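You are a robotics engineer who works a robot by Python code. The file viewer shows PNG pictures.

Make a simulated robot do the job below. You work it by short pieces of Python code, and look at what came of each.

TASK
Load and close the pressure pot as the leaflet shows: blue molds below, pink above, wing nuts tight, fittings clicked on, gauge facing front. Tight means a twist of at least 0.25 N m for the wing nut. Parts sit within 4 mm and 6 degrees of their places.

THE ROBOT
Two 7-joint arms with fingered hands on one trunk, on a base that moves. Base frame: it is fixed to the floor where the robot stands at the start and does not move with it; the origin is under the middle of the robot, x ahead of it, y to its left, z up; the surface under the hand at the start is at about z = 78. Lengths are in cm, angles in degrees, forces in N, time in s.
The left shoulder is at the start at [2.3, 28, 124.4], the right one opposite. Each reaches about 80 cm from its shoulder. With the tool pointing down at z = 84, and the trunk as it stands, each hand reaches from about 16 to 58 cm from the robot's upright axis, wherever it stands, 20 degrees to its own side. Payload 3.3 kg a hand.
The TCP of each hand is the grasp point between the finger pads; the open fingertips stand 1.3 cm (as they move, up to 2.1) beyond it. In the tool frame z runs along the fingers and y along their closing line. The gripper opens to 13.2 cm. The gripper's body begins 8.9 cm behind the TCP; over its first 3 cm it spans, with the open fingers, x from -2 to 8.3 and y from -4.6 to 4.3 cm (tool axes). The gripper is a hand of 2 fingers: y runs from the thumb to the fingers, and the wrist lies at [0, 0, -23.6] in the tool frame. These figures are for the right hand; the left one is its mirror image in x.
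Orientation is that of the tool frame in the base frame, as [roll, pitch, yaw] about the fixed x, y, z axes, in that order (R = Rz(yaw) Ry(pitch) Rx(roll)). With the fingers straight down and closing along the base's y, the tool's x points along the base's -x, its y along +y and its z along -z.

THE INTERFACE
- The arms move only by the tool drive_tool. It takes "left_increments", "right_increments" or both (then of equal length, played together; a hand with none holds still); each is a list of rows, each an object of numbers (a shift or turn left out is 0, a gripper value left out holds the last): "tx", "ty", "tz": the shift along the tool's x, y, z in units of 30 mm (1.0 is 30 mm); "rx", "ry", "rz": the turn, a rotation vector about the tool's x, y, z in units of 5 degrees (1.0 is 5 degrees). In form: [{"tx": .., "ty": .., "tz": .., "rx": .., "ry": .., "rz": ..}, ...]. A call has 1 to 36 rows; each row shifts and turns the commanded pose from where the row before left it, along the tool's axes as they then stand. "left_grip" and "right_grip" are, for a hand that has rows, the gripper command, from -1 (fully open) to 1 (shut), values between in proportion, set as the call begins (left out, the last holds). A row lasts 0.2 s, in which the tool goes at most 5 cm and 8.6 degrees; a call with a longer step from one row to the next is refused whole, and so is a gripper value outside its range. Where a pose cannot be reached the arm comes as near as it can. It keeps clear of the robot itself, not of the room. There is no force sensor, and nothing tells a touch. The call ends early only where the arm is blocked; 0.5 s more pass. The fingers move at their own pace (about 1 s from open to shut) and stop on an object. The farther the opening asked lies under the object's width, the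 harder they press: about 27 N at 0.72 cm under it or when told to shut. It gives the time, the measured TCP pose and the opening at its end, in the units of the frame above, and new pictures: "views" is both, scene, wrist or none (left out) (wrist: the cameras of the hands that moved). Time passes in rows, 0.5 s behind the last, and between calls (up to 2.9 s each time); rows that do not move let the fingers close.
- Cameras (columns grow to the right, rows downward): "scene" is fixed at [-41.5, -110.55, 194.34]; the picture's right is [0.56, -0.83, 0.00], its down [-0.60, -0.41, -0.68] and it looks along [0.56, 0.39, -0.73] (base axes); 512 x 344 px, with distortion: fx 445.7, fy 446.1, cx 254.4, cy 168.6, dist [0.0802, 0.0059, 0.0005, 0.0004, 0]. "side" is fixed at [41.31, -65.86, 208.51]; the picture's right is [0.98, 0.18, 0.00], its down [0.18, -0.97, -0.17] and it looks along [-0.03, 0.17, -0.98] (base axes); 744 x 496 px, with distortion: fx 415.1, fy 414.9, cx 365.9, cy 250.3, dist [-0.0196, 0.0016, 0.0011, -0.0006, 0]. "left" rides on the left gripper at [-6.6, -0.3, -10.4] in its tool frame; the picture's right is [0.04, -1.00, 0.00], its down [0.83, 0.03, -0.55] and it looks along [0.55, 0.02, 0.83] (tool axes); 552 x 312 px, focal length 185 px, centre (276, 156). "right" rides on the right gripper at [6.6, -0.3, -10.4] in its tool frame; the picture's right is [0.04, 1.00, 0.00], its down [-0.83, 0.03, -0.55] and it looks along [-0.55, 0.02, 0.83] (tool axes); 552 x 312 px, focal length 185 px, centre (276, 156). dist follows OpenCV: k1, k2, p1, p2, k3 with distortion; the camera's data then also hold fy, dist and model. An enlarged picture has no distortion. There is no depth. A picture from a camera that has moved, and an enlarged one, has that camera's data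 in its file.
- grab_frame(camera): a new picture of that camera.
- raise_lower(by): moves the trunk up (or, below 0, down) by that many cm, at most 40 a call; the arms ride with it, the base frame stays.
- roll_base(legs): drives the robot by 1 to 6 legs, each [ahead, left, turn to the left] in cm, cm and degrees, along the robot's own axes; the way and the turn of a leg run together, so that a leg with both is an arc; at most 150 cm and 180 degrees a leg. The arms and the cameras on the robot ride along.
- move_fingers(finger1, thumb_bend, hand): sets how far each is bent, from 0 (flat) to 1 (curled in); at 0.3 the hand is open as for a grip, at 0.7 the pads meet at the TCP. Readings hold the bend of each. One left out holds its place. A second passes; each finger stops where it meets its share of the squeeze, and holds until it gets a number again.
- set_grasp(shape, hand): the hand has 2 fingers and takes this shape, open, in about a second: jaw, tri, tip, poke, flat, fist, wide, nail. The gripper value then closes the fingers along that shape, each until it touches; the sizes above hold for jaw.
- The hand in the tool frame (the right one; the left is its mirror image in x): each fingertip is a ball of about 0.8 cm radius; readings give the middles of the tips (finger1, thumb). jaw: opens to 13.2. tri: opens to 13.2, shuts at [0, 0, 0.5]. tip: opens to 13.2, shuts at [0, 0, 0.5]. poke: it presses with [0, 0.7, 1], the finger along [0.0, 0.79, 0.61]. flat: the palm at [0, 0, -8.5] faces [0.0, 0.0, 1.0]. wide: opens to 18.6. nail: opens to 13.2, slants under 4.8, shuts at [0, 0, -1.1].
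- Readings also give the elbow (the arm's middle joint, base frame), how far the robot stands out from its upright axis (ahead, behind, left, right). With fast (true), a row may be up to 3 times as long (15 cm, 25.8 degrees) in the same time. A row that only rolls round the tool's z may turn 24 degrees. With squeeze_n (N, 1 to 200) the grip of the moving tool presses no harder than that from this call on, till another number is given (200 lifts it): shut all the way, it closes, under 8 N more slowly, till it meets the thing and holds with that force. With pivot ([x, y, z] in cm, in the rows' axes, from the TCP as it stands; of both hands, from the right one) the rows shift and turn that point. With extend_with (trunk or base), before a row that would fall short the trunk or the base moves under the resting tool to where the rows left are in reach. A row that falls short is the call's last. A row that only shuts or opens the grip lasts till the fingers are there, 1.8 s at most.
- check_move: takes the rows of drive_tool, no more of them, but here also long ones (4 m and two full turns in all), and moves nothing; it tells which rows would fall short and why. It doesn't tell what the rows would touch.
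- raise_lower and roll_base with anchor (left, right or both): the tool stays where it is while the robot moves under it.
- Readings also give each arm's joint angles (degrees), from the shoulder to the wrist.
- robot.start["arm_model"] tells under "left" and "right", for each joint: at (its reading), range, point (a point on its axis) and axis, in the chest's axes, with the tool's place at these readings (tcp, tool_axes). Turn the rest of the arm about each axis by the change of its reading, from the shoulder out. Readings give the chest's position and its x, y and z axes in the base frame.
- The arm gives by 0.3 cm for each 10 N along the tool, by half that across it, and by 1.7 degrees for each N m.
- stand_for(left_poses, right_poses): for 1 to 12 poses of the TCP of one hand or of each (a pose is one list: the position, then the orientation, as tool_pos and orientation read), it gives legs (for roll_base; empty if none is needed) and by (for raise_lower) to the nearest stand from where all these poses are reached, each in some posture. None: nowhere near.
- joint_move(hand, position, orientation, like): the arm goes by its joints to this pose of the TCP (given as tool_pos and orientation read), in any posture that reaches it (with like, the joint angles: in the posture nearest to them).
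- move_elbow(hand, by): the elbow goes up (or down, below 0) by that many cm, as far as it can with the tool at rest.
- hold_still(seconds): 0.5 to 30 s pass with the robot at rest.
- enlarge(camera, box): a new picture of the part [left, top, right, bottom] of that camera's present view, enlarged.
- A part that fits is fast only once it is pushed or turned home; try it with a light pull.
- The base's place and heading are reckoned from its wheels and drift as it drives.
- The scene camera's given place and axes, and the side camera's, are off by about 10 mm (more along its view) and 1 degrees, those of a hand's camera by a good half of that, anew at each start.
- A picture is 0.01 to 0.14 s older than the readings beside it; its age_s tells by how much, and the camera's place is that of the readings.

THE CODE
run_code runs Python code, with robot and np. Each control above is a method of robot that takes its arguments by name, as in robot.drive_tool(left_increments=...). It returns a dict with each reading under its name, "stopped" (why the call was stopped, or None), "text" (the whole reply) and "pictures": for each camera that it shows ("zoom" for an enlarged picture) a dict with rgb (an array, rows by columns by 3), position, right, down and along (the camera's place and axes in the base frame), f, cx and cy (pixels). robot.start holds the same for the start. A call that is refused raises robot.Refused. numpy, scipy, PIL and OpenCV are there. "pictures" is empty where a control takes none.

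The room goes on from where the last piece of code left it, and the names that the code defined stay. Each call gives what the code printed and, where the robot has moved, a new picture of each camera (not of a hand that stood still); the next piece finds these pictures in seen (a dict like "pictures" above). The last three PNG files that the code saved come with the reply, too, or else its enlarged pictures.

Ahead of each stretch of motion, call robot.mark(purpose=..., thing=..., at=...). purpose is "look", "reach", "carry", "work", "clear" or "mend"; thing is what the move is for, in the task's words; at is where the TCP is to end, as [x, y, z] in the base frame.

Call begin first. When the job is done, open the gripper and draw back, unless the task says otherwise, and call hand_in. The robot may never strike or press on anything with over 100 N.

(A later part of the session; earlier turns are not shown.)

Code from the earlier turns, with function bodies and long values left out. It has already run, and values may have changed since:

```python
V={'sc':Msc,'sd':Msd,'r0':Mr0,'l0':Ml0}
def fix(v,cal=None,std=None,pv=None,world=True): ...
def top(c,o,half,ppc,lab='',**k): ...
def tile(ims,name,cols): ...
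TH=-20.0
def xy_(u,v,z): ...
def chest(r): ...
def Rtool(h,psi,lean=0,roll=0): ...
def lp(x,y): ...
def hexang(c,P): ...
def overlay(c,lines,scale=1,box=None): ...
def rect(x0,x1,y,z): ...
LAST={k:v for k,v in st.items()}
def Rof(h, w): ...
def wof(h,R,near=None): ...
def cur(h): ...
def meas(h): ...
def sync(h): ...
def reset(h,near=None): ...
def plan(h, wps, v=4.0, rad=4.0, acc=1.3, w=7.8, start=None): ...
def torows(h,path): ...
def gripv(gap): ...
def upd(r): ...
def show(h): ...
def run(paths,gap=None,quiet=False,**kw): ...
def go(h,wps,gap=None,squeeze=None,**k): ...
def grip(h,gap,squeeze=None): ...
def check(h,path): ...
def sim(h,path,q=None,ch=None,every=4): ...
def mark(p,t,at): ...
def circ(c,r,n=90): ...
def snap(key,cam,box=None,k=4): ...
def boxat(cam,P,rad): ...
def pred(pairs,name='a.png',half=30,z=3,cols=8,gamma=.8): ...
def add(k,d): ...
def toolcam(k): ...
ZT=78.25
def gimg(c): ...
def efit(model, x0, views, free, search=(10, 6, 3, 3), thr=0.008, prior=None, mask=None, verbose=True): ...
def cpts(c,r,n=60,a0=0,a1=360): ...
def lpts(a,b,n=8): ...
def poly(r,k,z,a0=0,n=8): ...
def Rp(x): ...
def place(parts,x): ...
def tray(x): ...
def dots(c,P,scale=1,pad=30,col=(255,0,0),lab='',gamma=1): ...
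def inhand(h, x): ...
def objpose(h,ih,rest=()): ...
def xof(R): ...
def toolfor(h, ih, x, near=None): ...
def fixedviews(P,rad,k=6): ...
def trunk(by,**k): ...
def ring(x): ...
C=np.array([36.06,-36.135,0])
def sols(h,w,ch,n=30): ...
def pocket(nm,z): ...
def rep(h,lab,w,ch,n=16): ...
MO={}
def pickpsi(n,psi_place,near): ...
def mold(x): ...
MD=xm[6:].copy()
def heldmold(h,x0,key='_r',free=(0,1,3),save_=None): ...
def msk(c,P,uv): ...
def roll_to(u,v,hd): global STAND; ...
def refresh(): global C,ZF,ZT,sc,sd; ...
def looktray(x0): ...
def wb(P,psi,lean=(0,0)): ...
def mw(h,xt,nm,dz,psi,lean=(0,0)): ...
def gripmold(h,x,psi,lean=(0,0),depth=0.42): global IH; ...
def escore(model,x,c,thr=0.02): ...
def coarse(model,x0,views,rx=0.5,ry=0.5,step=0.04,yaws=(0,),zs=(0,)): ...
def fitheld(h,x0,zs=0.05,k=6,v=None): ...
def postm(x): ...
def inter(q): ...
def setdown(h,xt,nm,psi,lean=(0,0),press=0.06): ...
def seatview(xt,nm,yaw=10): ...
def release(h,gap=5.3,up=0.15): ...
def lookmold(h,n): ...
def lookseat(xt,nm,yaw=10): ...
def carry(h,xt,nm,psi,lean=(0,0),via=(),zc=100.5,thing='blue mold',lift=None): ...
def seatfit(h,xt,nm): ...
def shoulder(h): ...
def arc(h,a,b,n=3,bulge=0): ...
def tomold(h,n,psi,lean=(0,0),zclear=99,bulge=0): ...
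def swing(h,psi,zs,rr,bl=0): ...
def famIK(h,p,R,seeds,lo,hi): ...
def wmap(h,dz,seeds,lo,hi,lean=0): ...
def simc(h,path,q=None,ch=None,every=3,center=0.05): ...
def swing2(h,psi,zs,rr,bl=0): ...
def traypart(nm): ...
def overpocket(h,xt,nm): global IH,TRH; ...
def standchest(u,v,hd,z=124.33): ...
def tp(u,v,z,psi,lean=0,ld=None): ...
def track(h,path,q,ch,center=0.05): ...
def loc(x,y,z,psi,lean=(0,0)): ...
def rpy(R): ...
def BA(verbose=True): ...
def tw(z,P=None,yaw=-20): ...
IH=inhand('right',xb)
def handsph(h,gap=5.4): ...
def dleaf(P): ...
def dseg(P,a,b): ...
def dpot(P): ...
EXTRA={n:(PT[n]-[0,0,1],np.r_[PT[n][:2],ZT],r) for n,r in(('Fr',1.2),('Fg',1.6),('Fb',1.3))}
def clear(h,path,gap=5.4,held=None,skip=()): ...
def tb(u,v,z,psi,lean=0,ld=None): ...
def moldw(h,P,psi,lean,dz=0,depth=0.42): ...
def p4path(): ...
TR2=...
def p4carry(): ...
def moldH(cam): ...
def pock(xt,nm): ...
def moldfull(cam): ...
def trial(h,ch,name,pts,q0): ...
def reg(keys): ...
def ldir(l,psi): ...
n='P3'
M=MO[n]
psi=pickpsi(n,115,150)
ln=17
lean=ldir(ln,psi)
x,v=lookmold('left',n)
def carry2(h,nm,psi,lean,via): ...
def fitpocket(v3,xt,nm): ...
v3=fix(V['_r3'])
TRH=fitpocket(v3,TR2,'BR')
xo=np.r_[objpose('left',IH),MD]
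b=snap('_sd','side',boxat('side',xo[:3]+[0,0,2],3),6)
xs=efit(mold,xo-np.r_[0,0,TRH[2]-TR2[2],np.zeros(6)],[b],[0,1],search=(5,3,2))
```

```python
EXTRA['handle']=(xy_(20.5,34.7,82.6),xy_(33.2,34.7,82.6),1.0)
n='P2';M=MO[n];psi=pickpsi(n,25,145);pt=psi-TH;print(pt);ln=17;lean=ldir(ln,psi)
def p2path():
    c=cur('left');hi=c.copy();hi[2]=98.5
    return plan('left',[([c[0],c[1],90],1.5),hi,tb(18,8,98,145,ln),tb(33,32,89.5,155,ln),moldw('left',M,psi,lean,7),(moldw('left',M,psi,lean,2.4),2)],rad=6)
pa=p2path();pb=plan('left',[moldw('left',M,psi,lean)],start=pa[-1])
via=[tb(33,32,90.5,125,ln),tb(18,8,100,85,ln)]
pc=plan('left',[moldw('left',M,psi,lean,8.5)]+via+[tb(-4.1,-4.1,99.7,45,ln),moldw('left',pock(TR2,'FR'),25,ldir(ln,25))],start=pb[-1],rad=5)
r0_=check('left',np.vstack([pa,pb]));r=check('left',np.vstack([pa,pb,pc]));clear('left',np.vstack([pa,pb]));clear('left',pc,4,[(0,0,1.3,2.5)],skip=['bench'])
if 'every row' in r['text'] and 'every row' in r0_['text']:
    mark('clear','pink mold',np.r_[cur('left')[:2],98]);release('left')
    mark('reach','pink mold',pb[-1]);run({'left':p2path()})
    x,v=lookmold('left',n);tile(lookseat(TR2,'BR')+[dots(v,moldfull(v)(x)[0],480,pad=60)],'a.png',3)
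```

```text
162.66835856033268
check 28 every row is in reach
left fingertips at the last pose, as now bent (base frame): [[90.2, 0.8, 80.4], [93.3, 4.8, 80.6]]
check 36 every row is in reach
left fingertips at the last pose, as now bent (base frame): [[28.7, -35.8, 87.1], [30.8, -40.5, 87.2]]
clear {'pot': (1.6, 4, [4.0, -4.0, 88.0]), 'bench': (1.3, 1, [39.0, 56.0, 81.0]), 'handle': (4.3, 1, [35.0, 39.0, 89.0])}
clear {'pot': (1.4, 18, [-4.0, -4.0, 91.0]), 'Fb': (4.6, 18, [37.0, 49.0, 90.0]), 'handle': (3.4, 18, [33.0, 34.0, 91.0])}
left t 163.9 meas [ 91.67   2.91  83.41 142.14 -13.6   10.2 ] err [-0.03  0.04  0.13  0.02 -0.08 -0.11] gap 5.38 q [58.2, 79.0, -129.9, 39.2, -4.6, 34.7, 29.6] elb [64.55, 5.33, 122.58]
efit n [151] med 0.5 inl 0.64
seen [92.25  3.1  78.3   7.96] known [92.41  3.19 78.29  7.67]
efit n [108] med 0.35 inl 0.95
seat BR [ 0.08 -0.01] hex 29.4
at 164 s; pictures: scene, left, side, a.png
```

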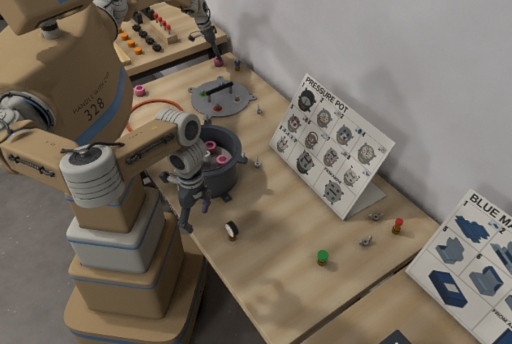

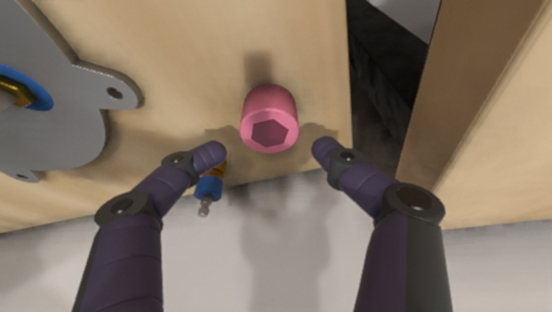

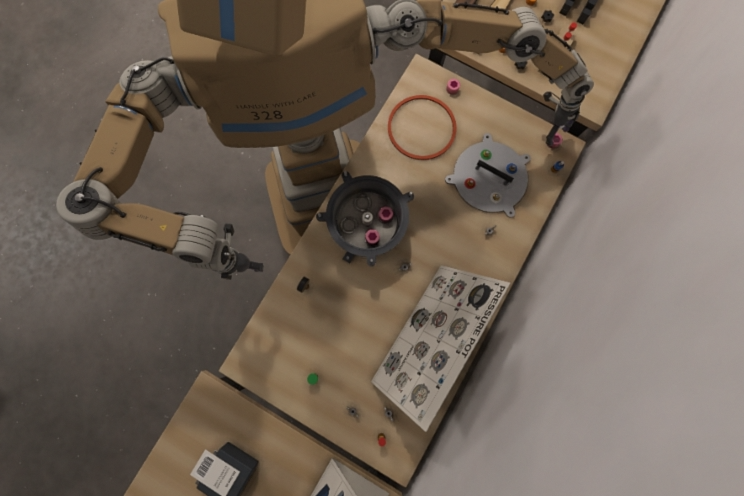

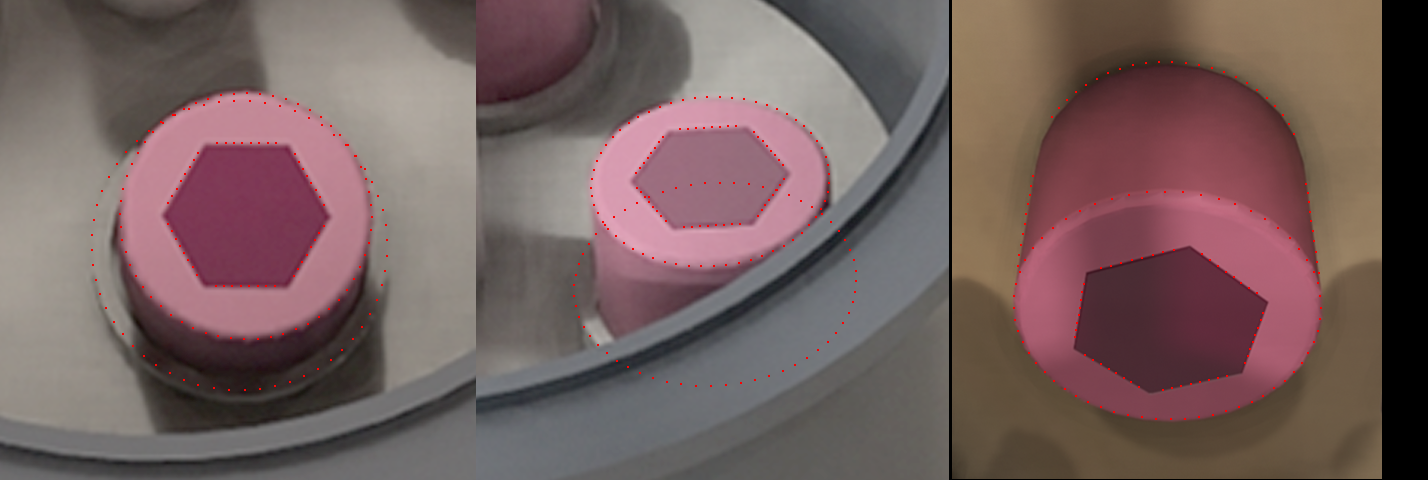

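```python
l10=snap('l10','left',[170,140,250,230],k=6)
TR2,b=looktray(TR2)
gripmold('left',x,psi,lean,depth=0.55)
carry2('left','FR',25,ldir(ln,25),[8.5]+via)
xo=np.r_[objpose('left',IH),MD];b=snap('_sd','side',boxat('side',xo[:3]+[0,0,2],3),6)
xs=efit(mold,xo-np.r_[0,0,TRH[2]-TR2[2],np.zeros(6)],[b],[0,1],search=(5,3,2));print('side',xs[:3].round(2),'off',(xs[:2]-pock(TR2,'FR')[:2]).round(2),'hand off',(xo[:2]-pock(TRH,'FR')[:2]).round(2))
dots(b,mold(xs)[0],400).save('b.png')
```

```text
efit n [459] med 0.5 inl 0.83
tray [ 35.98 -36.18  84.5  -20.11]
left t 164.9 meas [ 91.65   2.85  80.65 141.91 -13.36  10.35] err [ 0.11  0.06 -0.11 -0.21  0.16  0.04] gap 5.38 q [41.0, 72.2, -121.1, 27.8, 4.3, 38.3, 37.9] elb [63.8, 4.17, 118.81]
left t 166.3 meas [ 91.67   2.83  80.65 142.23 -13.64  10.32] err [ 0.13  0.04 -0.11  0.1  -0.12  0.01] gap 3.73 q [41.1, 72.3, -121.1, 28.0, 4.3, 38.2, 37.9] elb [63.8, 4.17, 118.81]
 tips [[0.01, 2.75, 0.49], [0.0, -2.55, 0.44]] bend [0.59, 0.59]
efit n [145] med 0.59 inl 0.67
held [92.31  3.   78.18  8.65 -1.54 -0.09] [-0.56  0.16  2.41]
clear {'pot': (1.4, 18, [-4.0, -4.0, 92.0]), 'Fb': (4.4, 18, [38.0, 50.0, 89.0]), 'handle': (3.1, 18, [34.0, 35.0, 90.0])}
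check 29 every row is in reach
left fingertips at the last pose, as now bent (base frame): [[28.7, -36.1, 86.9], [30.9, -40.8, 87.0]]
left t 173.0 meas [ 29.94 -38.51  89.03  24.35  15.55   7.36] err [-0.03 -0.    0.08 -0.11  0.14  0.17] gap 3.67 q [83.5, 17.8, -104.3, 105.8, -58.5, -9.8, -6.8] elb [54.83, -24.5, 123.61]
efit n [126] med 0.65 inl 0.6
efit n [137] med 0.27 inl 0.85
mold [  30.36  -38.91   86.6  -110.61    0.57    1.02] IH [-0.14  0.05  2.5 ] 
pocket [ 30.73 -38.62  84.88] by hand cam [ 30.94 -38.66  85.  ] [ 36.18 -36.21  84.62 -19.96]
efit n [103] med 0.26 inl 0.78
side [ 30.3  -38.78  86.47] off [-0.43 -0.16] hand off [-0.58 -0.25]
at 173 s; pictures: scene, left, side, a.png, b.png
```

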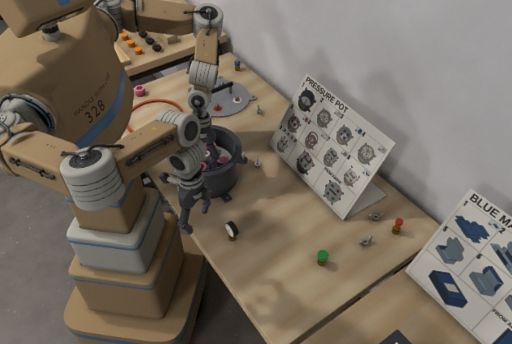

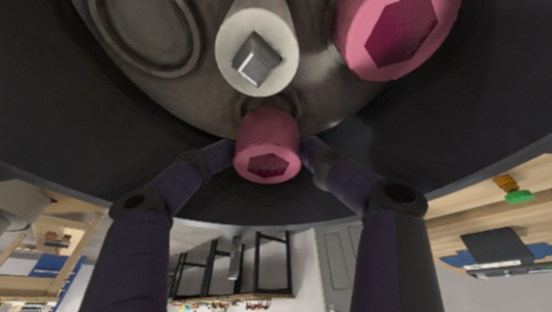

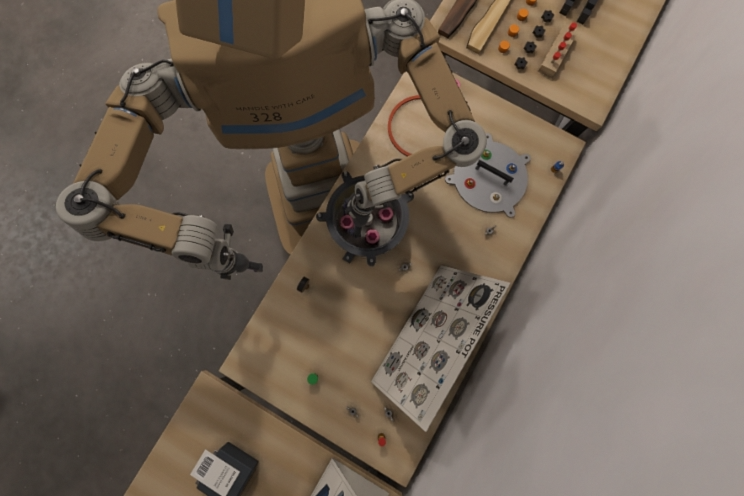

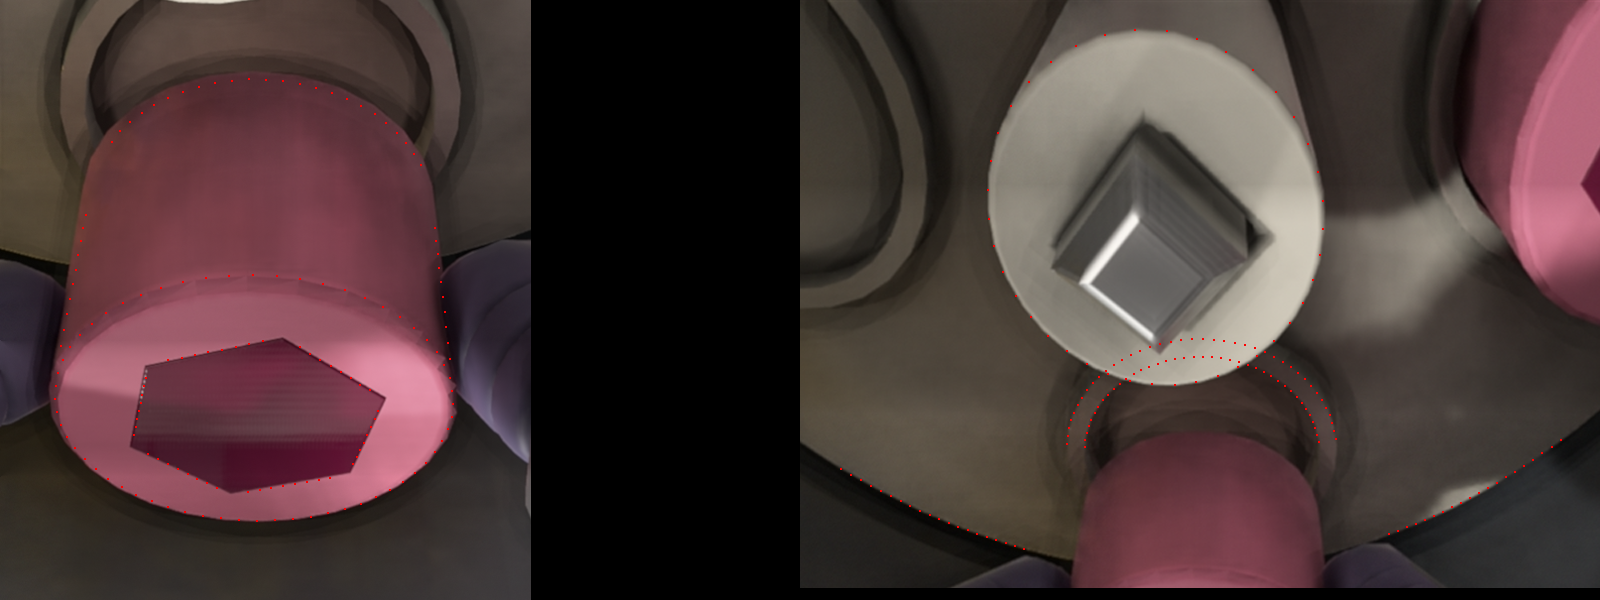

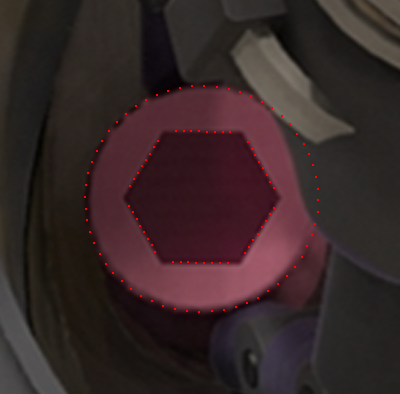

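```python
def aim(nm,off):
    global TRH
    TRH[:2]+=xo[:2]-np.array(off)-pock(TRH,nm)[:2]
aim('FR',(-0.46,-0.18))
setdown('left',TRH,'FR',25,ldir(ln,25),press=0.0)
seatfit('left',TR2,'FR')
```

```text
left t 173.9 meas [ 30.32 -38.33  88.14  24.31  15.36   7.05] err [-0.08  0.01  0.08 -0.14 -0.05 -0.14] gap 3.67 q [82.3, 18.4, -105.1, 104.9, -57.6, -10.3, -8.5] elb [54.56, -24.21, 123.4]
xy err [-0.07  0.02]
left t 174.5 meas [ 30.33 -38.36  87.54  24.33  15.32   7.14] err [-0.11 -0.01  0.18 -0.13 -0.09 -0.04] gap 3.68 q [81.5, 18.2, -105.5, 104.0, -56.9, -10.8, -9.5] elb [54.7, -24.34, 122.9]
now [ 30.76 -38.74  85.1 ] pocket [ 30.82 -38.73  85.  ]
efit n [107] med 0.82 inl 0.63
hand cam [  31.1   -38.54   85.12 -111.21   -0.84   -1.4 ]
at 175 s; pictures: scene, left, side, a.png
```

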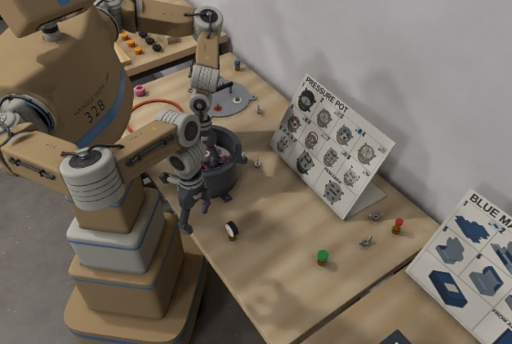

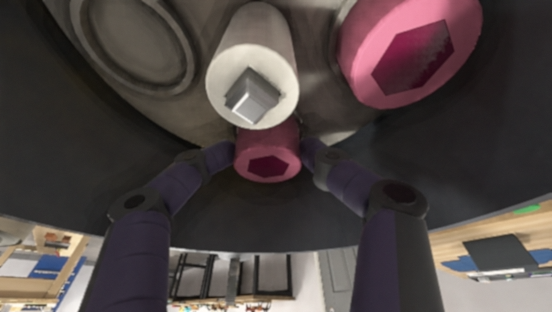

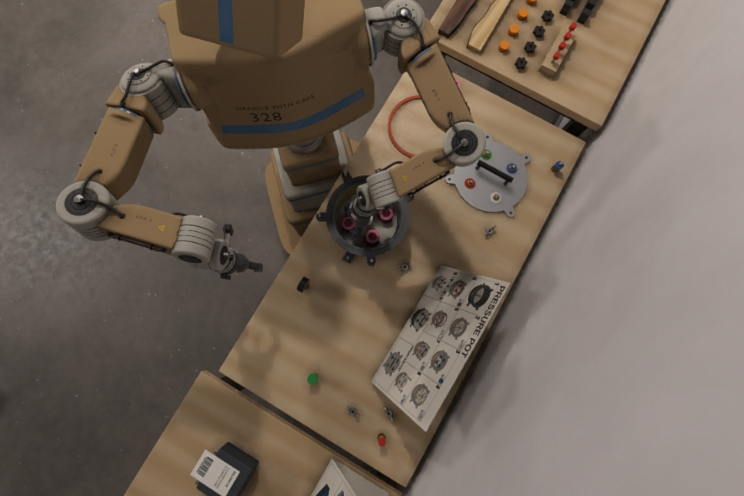

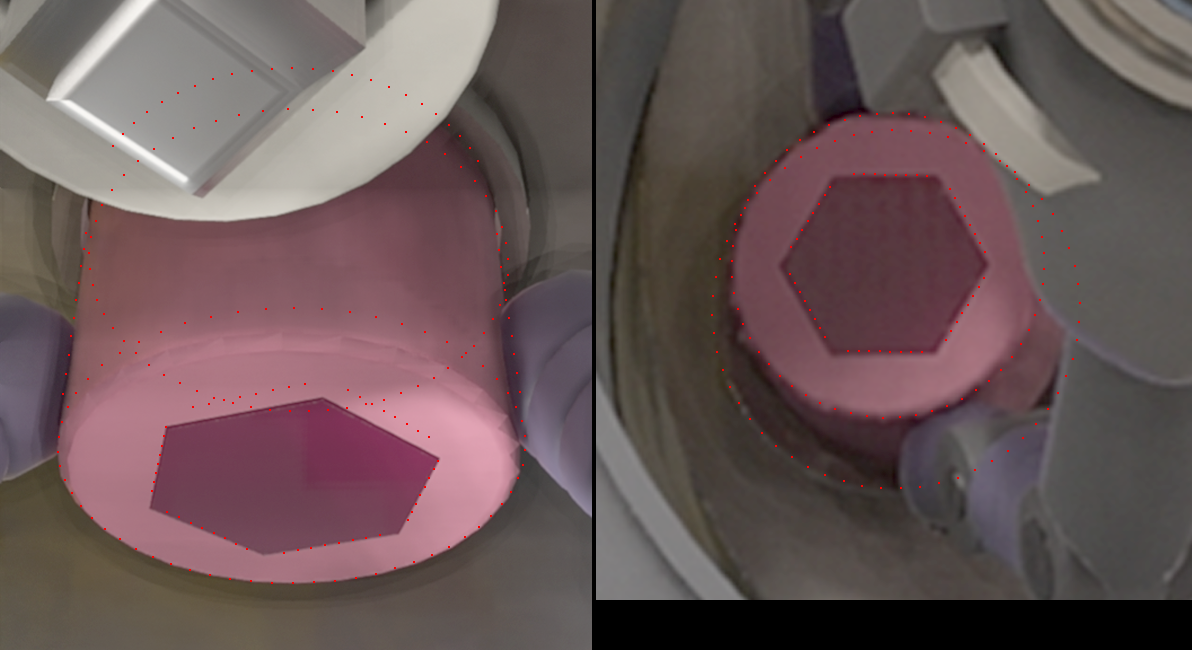

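```python
n='P1';M=MO[n];psi=pickpsi(n,115,75);pt=psi-TH;print(pt);lean=(0,0)
def p1path():
    c=cur('left');hi=c.copy();hi[2]=98.5
    return plan('left',[([c[0],c[1],90],1.5),hi,tb(16,6,98,60),tb(24,28,88,70),tb(18,48,86.5,80),moldw('left',M,psi,lean,5.5),(moldw('left',M,psi,lean,2.4),2)],rad=6)
pa=p1path();pb=plan('left',[moldw('left',M,psi,lean)],start=pa[-1])
via=[tb(18,48,88,100),tb(24,28,89.5,110),tb(17,6,100,125)]
pc=plan('left',[moldw('left',M,psi,lean,6.5)]+via+[tb(-4.1,4.1,99.7,135),moldw('left',pock(TR2,'FL'),115,lean)],start=pb[-1],rad=5)
r0_=check('left',np.vstack([pa,pb]));r=check('left',np.vstack([pa,pb,pc]));clear('left',np.vstack([pa,pb]));clear('left',pc,4,[(0,0,1.3,2.5)],skip=['bench'])
Q,E=track('left',np.vstack([pa,pb,pc]),np.array(LAST['left_joint angles']),chest(LAST));print(E.max(),Q.min(0).round(0),Q.max(0).round(0))
if 'every row' in r['text'] and 'every row' in r0_['text']:
    mark('clear','pink mold',np.r_[cur('left')[:2],98]);release('left',up=0.05)
    mark('reach','pink mold',pb[-1]);run({'left':p1path()})
    x,v=lookmold('left',n);tile(lookseat(TR2,'FR')+[dots(v,moldfull(v)(x)[0],480,pad=60)],'a.png',3)
```

```text
92.87664357142918
check 31 every row is in reach
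left fingertips at the last pose, as now bent (base frame): [[53.3, 17.5, 80.4], [58.4, 15.8, 80.4]]
check 36 every row is in reach
left fingertips at the last pose, as now bent (base frame): [[30.2, -31.9, 87.0], [35.0, -29.7, 87.0]]
clear {'pot': (1.9, 4, [-4.0, -4.0, 88.0]), 'bench': (1.3, 0, [1.0, 57.0, 81.0]), 'handle': (2.5, 0, [22.0, 36.0, 87.0])}
clear {'pot': (0.6, 5, [-4.0, 4.0, 87.0]), 'handle': (1.6, 18, [22.0, 34.0, 89.0])}
6.809421068164324e-14 [  50.    6. -146.  102.  -81.  -13.  -70.] [110. 133. -71. 125. -21.  11. 111.]
left t 182.0 meas [55.88 16.78 83.37 72.2  -0.09 -0.29] err [-0.03  0.2   0.09 -0.14 -0.09 -0.29] gap 5.28 q [81.1, 137.6, -136.8, 116.0, -37.8, -14.2, -74.7] elb [47.18, 25.5, 129.95]
efit n [151] med 0.3 inl 0.75
seen [56.46 16.55 78.26 27.74] known [56.37 16.65 78.27 27.88]
efit n [108] med 0.37 inl 0.88
seat FR [-0.07 -0.01] hex 29.9
at 182 s; pictures: scene, left, side, a.png
```

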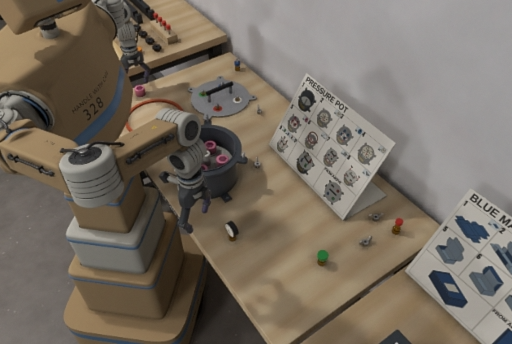

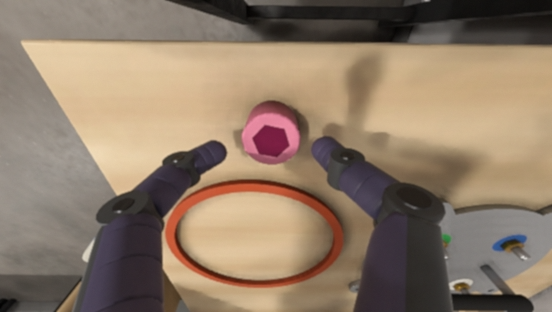

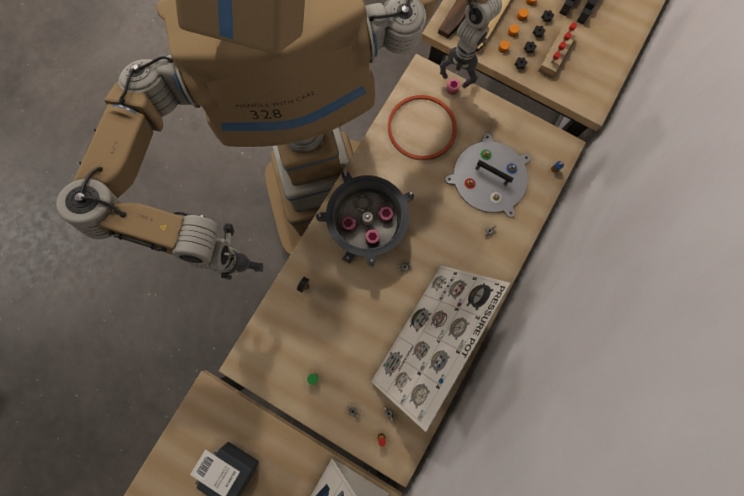

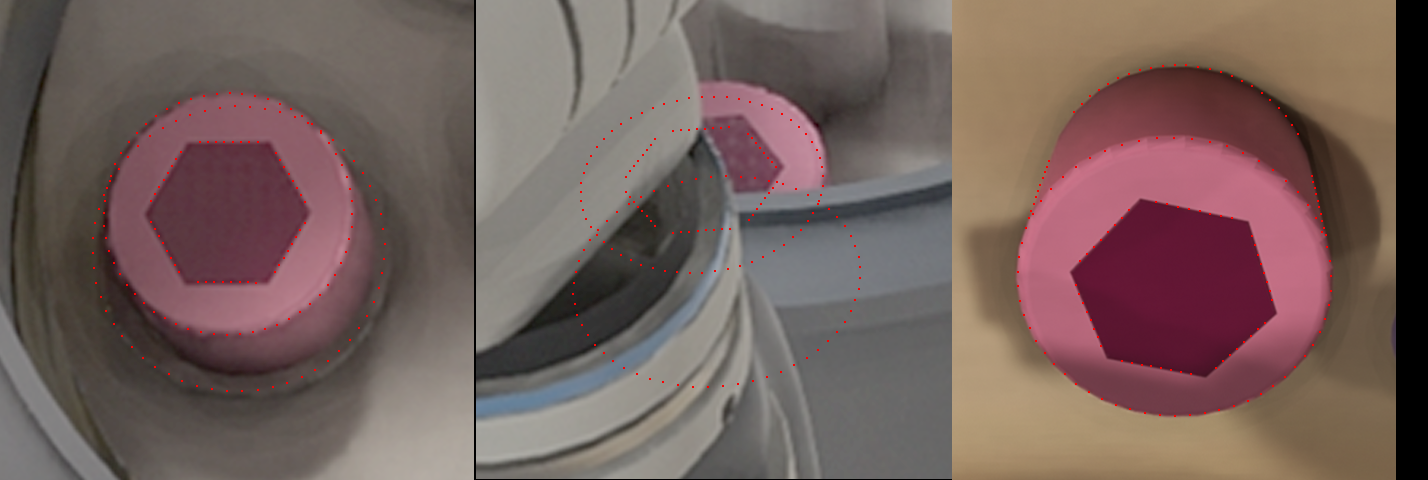

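```python
XP1=x.copy()
a,b=fix(V['_sc']),fix(V['_sd']);P=pock(TR2,'FR')
xf=efit(moldfull(b),np.r_[P+[.25,.1,.25],10,-5,-2,MD],[b],range(6),search=(4,3,2),prior={2:.03});print(xf[:6].round(2),P.round(2))
tile([dots(b,moldfull(b)(xf)[0],700,gamma=.7),dots(a,mold(xf)[0],700,gamma=.7)],'a.png',2)
top(b,P+[0,0,.4],3.5,100,gamma=.6,grid=0).save('b.png')
```

```text
efit n [151] med 0.41 inl 0.81
[ 30.87 -38.5   85.12   9.33  -3.63  -3.73] [ 30.73 -38.62  84.88]
at 182 s; pictures: a.png, b.png
```

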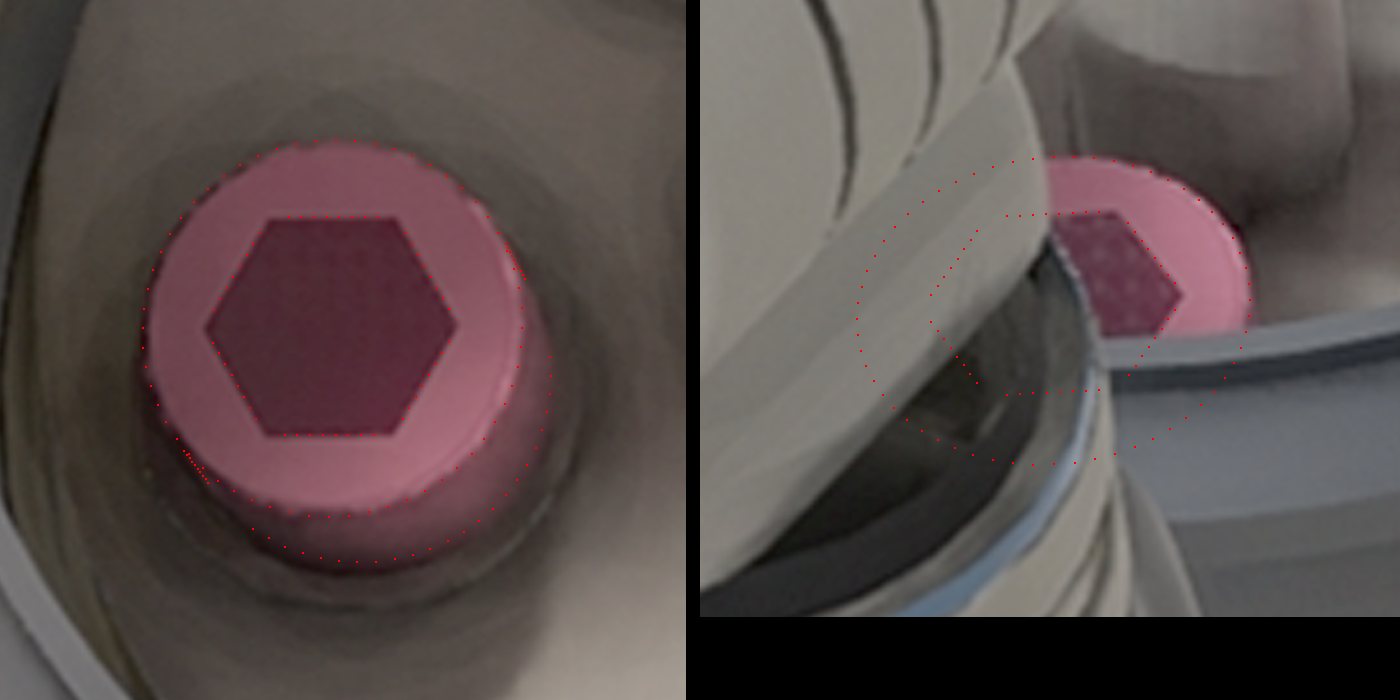

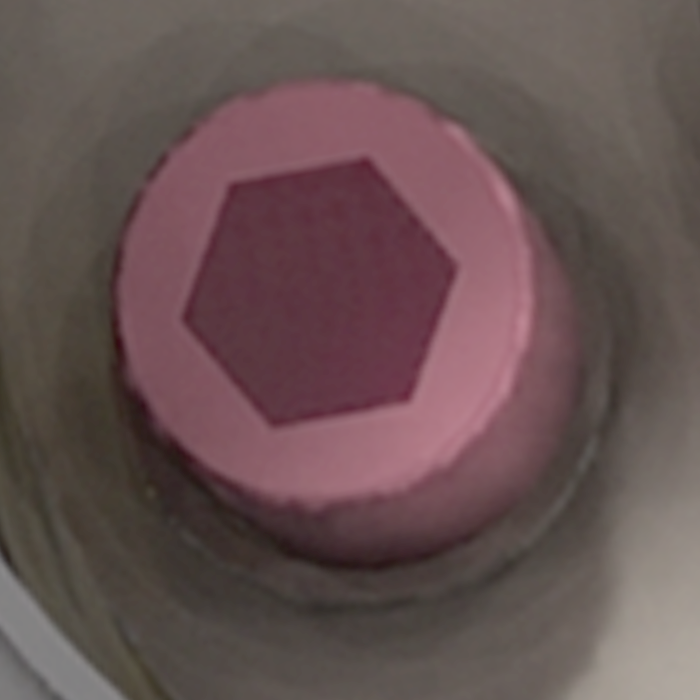

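```python
gripmold('left',XP1,psi,lean,depth=0.5)
carry2('left','FL',-65,(0,0),[7,tb(18,48,88.5,65),tb(24,28,90,35),tb(17,6,100,-5)])
xo=np.r_[objpose('left',IH),MD];b=snap('_sd','side',boxat('side',xo[:3]+[0,0,2],3),6)
xs=efit(mold,xo-np.r_[0,0,TRH[2]-TR2[2],np.zeros(6)],[b],[0,1],search=(5,3,2));print('side',xs[:3].round(2),'off',(xs[:2]-pock(TR2,'FL')[:2]).round(2),'hand off',(xo[:2]-pock(TRH,'FL')[:2]).round(2))
dots(b,mold(xs)[0],400).save('b.png')
```

```text
left t 183.1 meas [56.11 16.37 80.78 72.2  -0.06  0.13] err [ 0.12 -0.12 -0.01 -0.14 -0.06  0.13] gap 5.28 q [86.6, 135.7, -143.1, 111.7, -35.1, -15.0, -76.6] elb [47.8, 25.11, 128.06]
left t 185.0 meas [56.09 16.28 80.72 72.2  -0.06  0.13] err [ 0.1  -0.21 -0.07 -0.14 -0.06  0.13] gap 3.68 q [86.7, 135.8, -143.3, 111.9, -35.0, -15.3, -76.6] elb [47.5, 25.65, 127.46]
 tips [[-0.04, 2.65, 0.51], [0.02, -2.65, 0.52]] bend [0.59, 0.6]
efit n [152] med 0.29 inl 0.81
held [56.33 16.51 78.39 27.81  0.53  1.06] [-0.09  0.27  2.33]
clear {'pot': (0.9, 4, [-4.0, 4.0, 89.0]), 'handle': (2.1, 18, [22.0, 35.0, 89.0])}
check 30 every row is in reach
left fingertips at the last pose, as now bent (base frame): [[34.7, -29.6, 86.7], [29.9, -31.8, 86.7]]
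left t 192.0 meas [ 32.24 -30.68  88.83 -65.4    0.09   0.04] err [-0.11  0.13  0.02  0.14  0.09  0.04] gap 3.61 q [92.8, 6.0, -117.6, 116.9, -64.2, -10.1, -72.8] elb [50.09, -28.09, 128.47]
efit n [152] med 0.26 inl 0.81
efit n [144] med 0.24 inl 0.93
mold [  33.22  -31.06   86.51 -109.84    0.3    -1.28] IH [-0.23 -0.03  2.32] 
pocket [ 33.55 -30.93  84.88] by hand cam [ 33.71 -31.04  84.96] [ 36.15 -36.29  84.58 -20.13]
efit n [86] med 0.63 inl 0.7
side [ 33.26 -31.03  86.43] off [-0.29 -0.1 ] hand off [-0.49 -0.02]
at 192 s; pictures: scene, left, side, a.png, b.png
```

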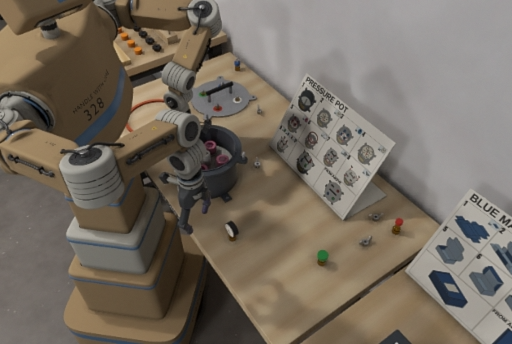

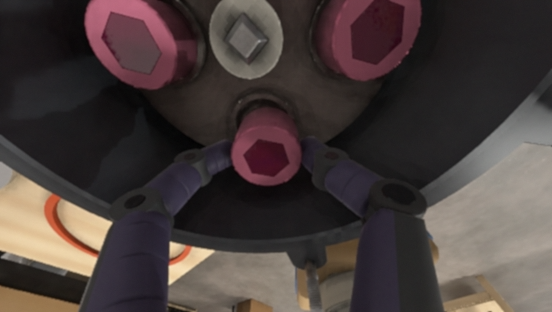

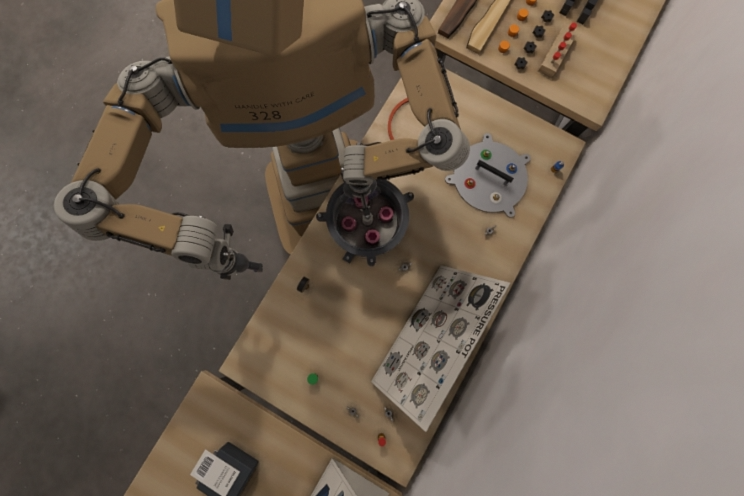

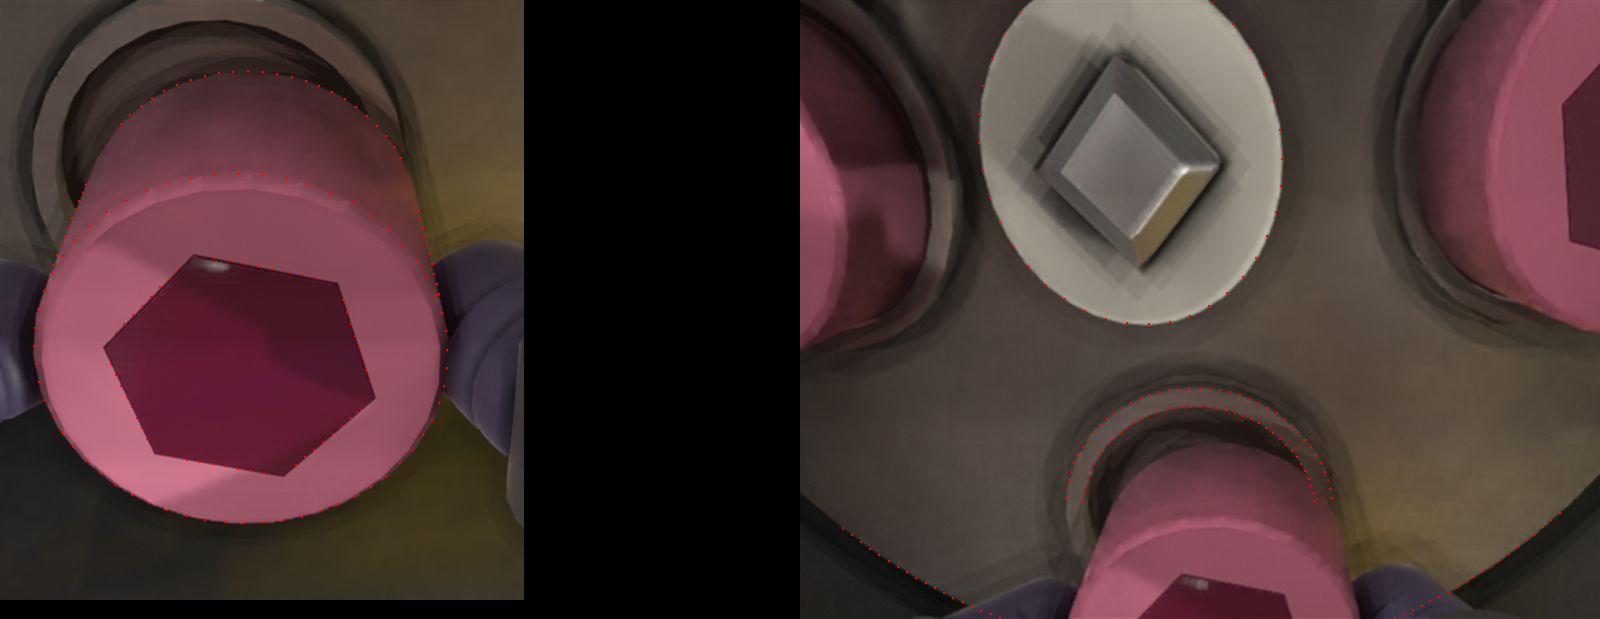

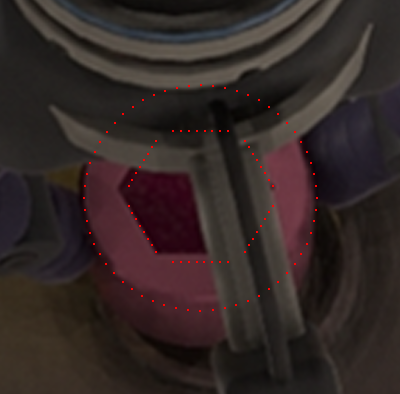

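```python
setdown('left',TRH,'FL',-65,(0,0),press=0.02)
seatfit('left',TR2,'FL')
b=snap('_sd','side',boxat('side',pock(TR2,'FR')+[0,0,2],3),6);P=pock(TR2,'FR')
xf=efit(moldfull(b),xf,[b],range(6),search=(4,3,2),prior={2:.03});print('FR',xf[:6].round(2),P.round(2))
```

```text
left t 192.9 meas [ 32.75 -30.78  87.93 -65.4    0.09   0.04] err [ 0.03 -0.11  0.03  0.14  0.09  0.04] gap 3.61 q [91.5, 6.6, -118.7, 115.8, -63.4, -11.2, -74.7] elb [50.09, -27.81, 127.96]
xy err [ 0.02 -0.12]
left t 193.8 meas [ 32.67 -30.69  87.23 -65.4    0.09   0.04] err [-0.04 -0.09 -0.01  0.14  0.09  0.04] gap 3.61 q [90.5, 6.5, -119.3, 115.0, -62.9, -12.1, -75.3] elb [49.94, -27.59, 127.29]
now [ 33.65 -31.07  84.91] pocket [ 33.71 -31.04  84.96]
efit n [151] med 0.28 inl 0.83
hand cam [  33.8   -30.87   84.92 -109.73    0.06   -0.41]
efit n [152] med 0.31 inl 0.83
FR [ 30.84 -38.48  85.12   9.65  -2.97  -4.09] [ 30.73 -38.62  84.88]
at 194 s; pictures: scene, left, side, a.png
```

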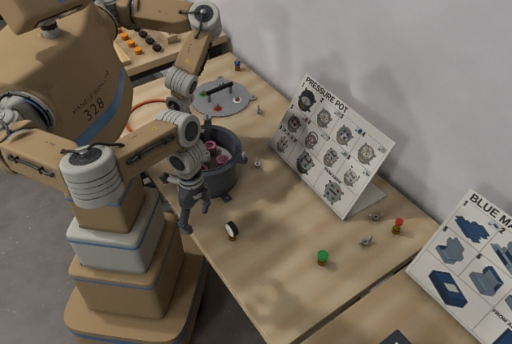

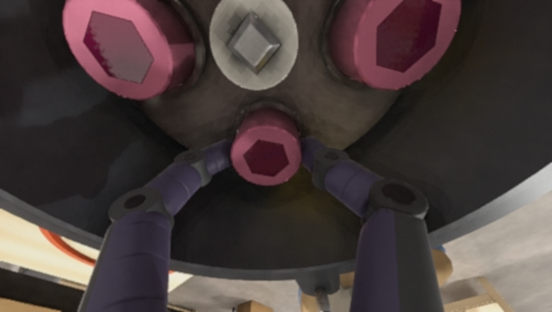

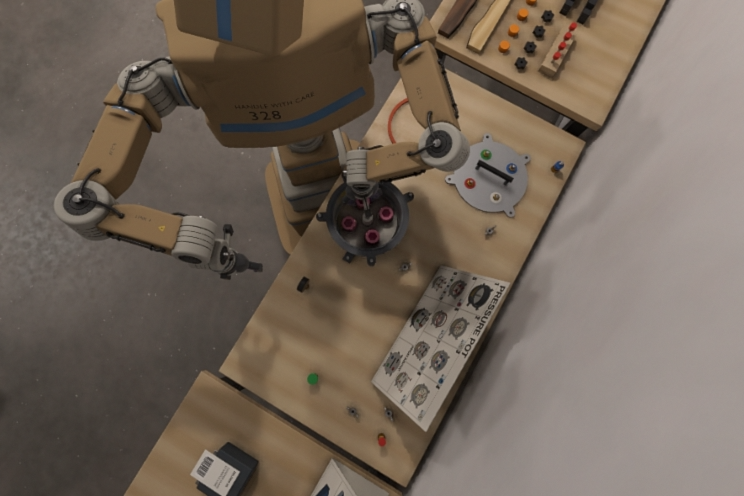

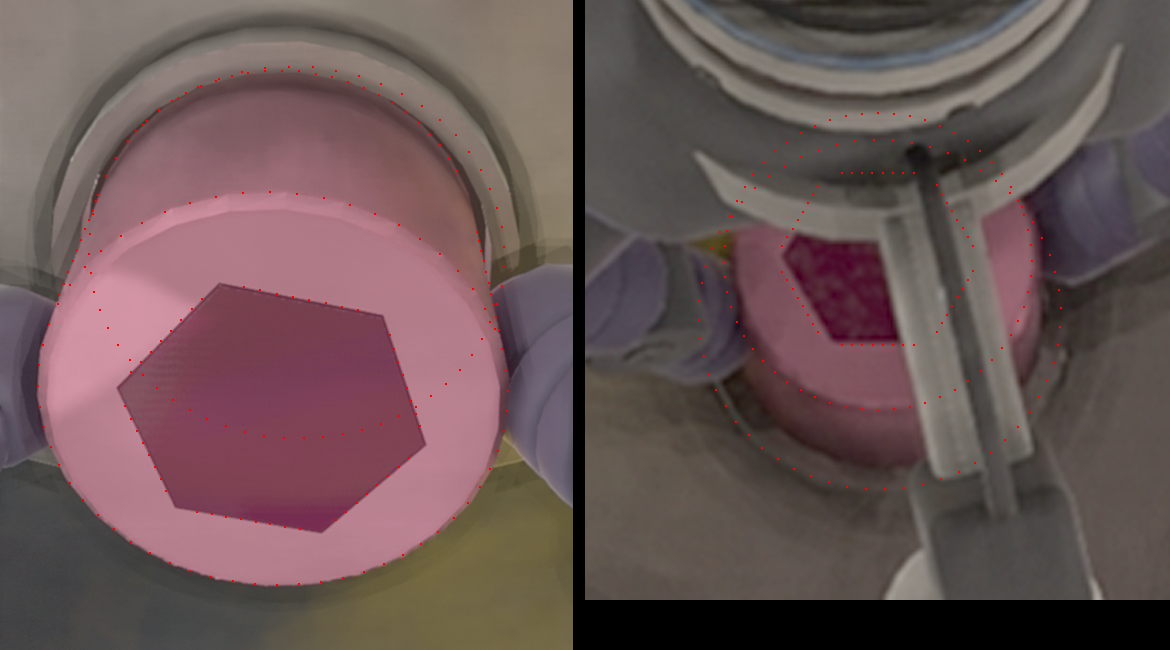

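```python
mark('clear','pink mold',np.r_[cur('left')[:2],90.5]);release('left',up=0.1)
c=cur('left');Ct=xf[:3]+Rp(xf)[:,2]*2.6
pts=[([c[0],c[1],90.6],1.5)]+[wb([C[0]+5.75*np.cos(np.radians(a_)),C[1]+5.75*np.sin(np.radians(a_)),90.6],a_-180) for a_ in(145,175)]+[wb([Ct[0],Ct[1],90.6],25),(wb([Ct[0],Ct[1],89.4],25),1.2)]
pa=plan('left',pts,rad=2);clear('left',pa);r=check('left',np.vstack([pa,wb([Ct[0],Ct[1],87.2],25)]))
if 'every row' in r['text']:
    mark('mend','pink mold',wb([Ct[0],Ct[1],87.5],25));run({'left':pa})
    v=snap('_r','left',[215,70,337,190],k=5);x=coarse(mold,xf,[v],step=0.05)
    x=efit(moldfull(v),x,[v],range(6),search=(6,4,3),prior={2:.05});print(x[:6].round(2))
    v3=snap('_r3','left',[122,0,430,150],k=3);TRH=fitpocket(v3,TR2,'FR');print(pock(TRH,'FR').round(2),TRH[:6].round(2))
    tile([dots(v,moldfull(v)(x)[0],600,pad=60),dots(v3,traypart('FR')(TRH)[0],800)],'a.png',2)
```

```text
clear {'pot': (0.7, 5, [-4.0, 4.0, 88.0])}
check 17 every row is in reach
left fingertips at the last pose, as now bent (base frame): [[28.3, -35.4, 86.7], [31.2, -41.7, 86.7]]
left t 198.8 meas [ 29.6  -38.54  89.33  24.5   -0.45  -0.21] err [-0.12 -0.06 -0.07  0.04 -0.45 -0.21] gap 5.33 q [89.8, -1.9, -110.4, 93.4, -70.1, -2.1, 4.1] elb [45.98, -29.68, 127.15]
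efit n [148] med 0.27 inl 0.84
[ 31.13 -38.6   85.07   9.88  -4.68  -1.75]
efit n [143] med 0.64 inl 0.71
[ 31.04 -38.61  84.98] [ 36.28 -36.15  84.6  -19.87  -0.45  -0.21]
at 199 s; pictures: scene, left, side, a.png
```

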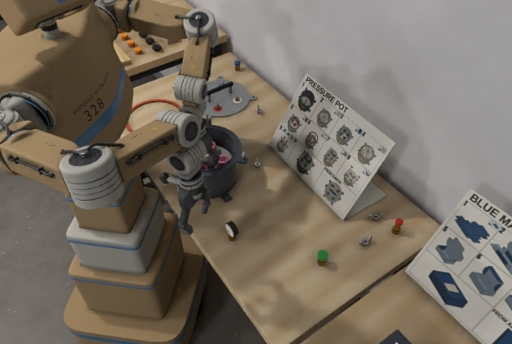

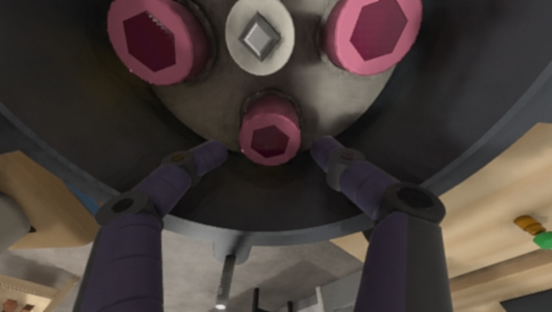

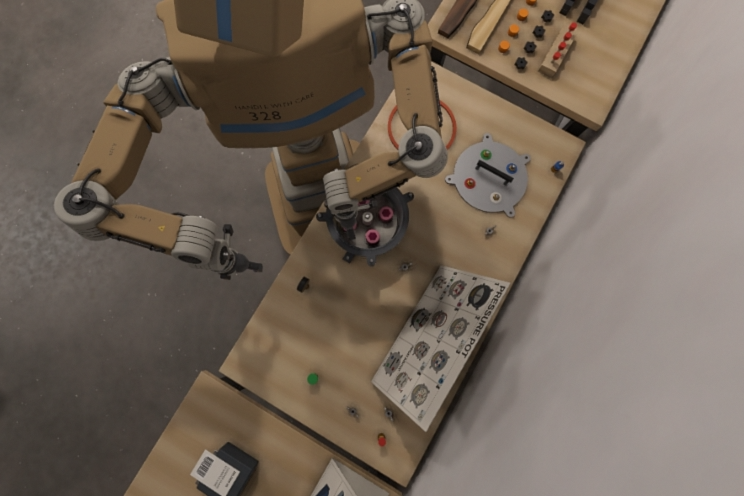

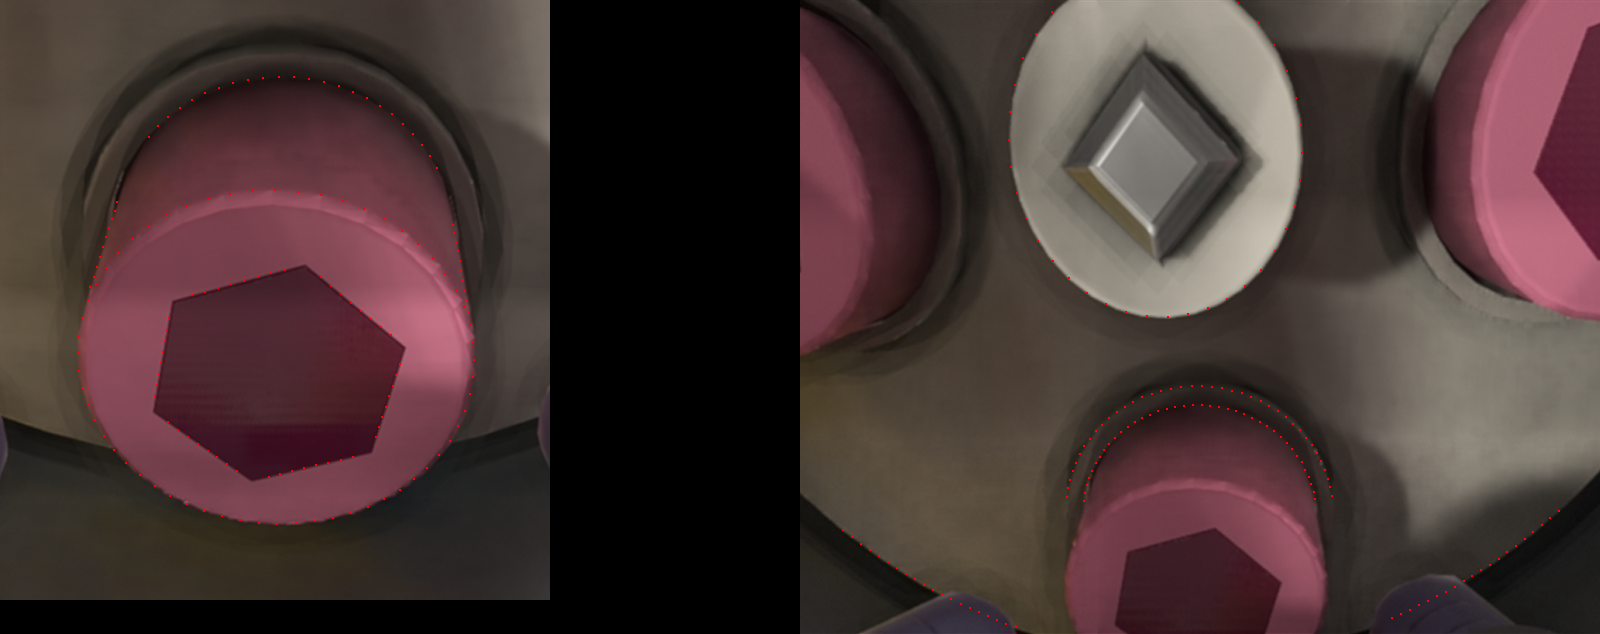

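```python
sync('left');Ct=x[:3]+Rp(x)[:,2]*2.1
go('left',[wb(Ct+[0,0,0.5],25)],v=1.0);grip('left',0,squeeze=10)
v=snap('_r','left',[225,95,327,205],k=6);xx=coarse(mold,x,[v],step=0.05);xx=efit(moldfull(v),xx,[v],range(6),search=(6,4,3),prior={2:.03,4:1,5:1});print(xx[:6].round(2))
IH=inhand('left',xx);sync('left')
P=pock(TRH,'FR');out=np.array([np.cos(np.radians(205)),np.sin(np.radians(205)),0])
w1=toolfor('left',IH,np.r_[P+0.1*out+[0,0,.45],xx[3],xx[4:6]*0.6]);w2=toolfor('left',IH,np.r_[P+0.03*out+[0,0,-.05],xx[3],0,0]);print(w1.round(2),w2.round(2))
go('left',[w1,w2],v=0.35,rad=0.2)
x2,v=fitheld('left',objpose('left',IH),0.03);print(x2[:6].round(2),P.round(2))
dots(v,moldfull(v)(x2)[0],600,pad=60).save('a.png')
```

```text
left t 199.8 meas [ 30.08 -38.61  87.65  24.4    0.46   0.21] err [ 0.11 -0.13 -0.01 -0.06  0.46  0.21] gap 5.33 q [87.7, -0.8, -111.8, 92.6, -67.9, -4.0, 2.1] elb [46.5, -29.06, 126.32]
left t 201.1 meas [ 30.07 -38.63  87.61  24.4    0.46   0.21] err [ 0.1  -0.15 -0.05 -0.06  0.46  0.21] gap 3.71 q [87.6, -0.8, -111.8, 92.5, -67.8, -4.1, 2.1] elb [46.5, -29.06, 126.32]
 tips [[-0.02, 2.75, 0.46], [0.0, -2.6, 0.53]] bend [0.59, 0.59]
efit n [152] med 0.39 inl 0.77
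[ 31.15 -38.68  85.07  10.24  -4.37  -1.94]
[ 29.94 -38.57  87.98  24.4    2.21   0.97] [ 30.12 -38.49  87.48  24.4    4.84   2.1 ]
left t 202.0 meas [ 30.14 -38.49  87.66  24.29   4.68   1.78] err [ 0.02 -0.    0.18 -0.11 -0.16 -0.32] gap 3.68 q [86.7, 4.4, -111.0, 96.3, -64.0, -6.1, -0.1] elb [48.92, -28.21, 125.84]
efit n [122] med 0.63 inl 0.63
[ 31.09 -38.39  84.99   9.98  -0.95  -1.07] [ 31.04 -38.61  84.98]
at 202 s; pictures: scene, left, side, a.png
```

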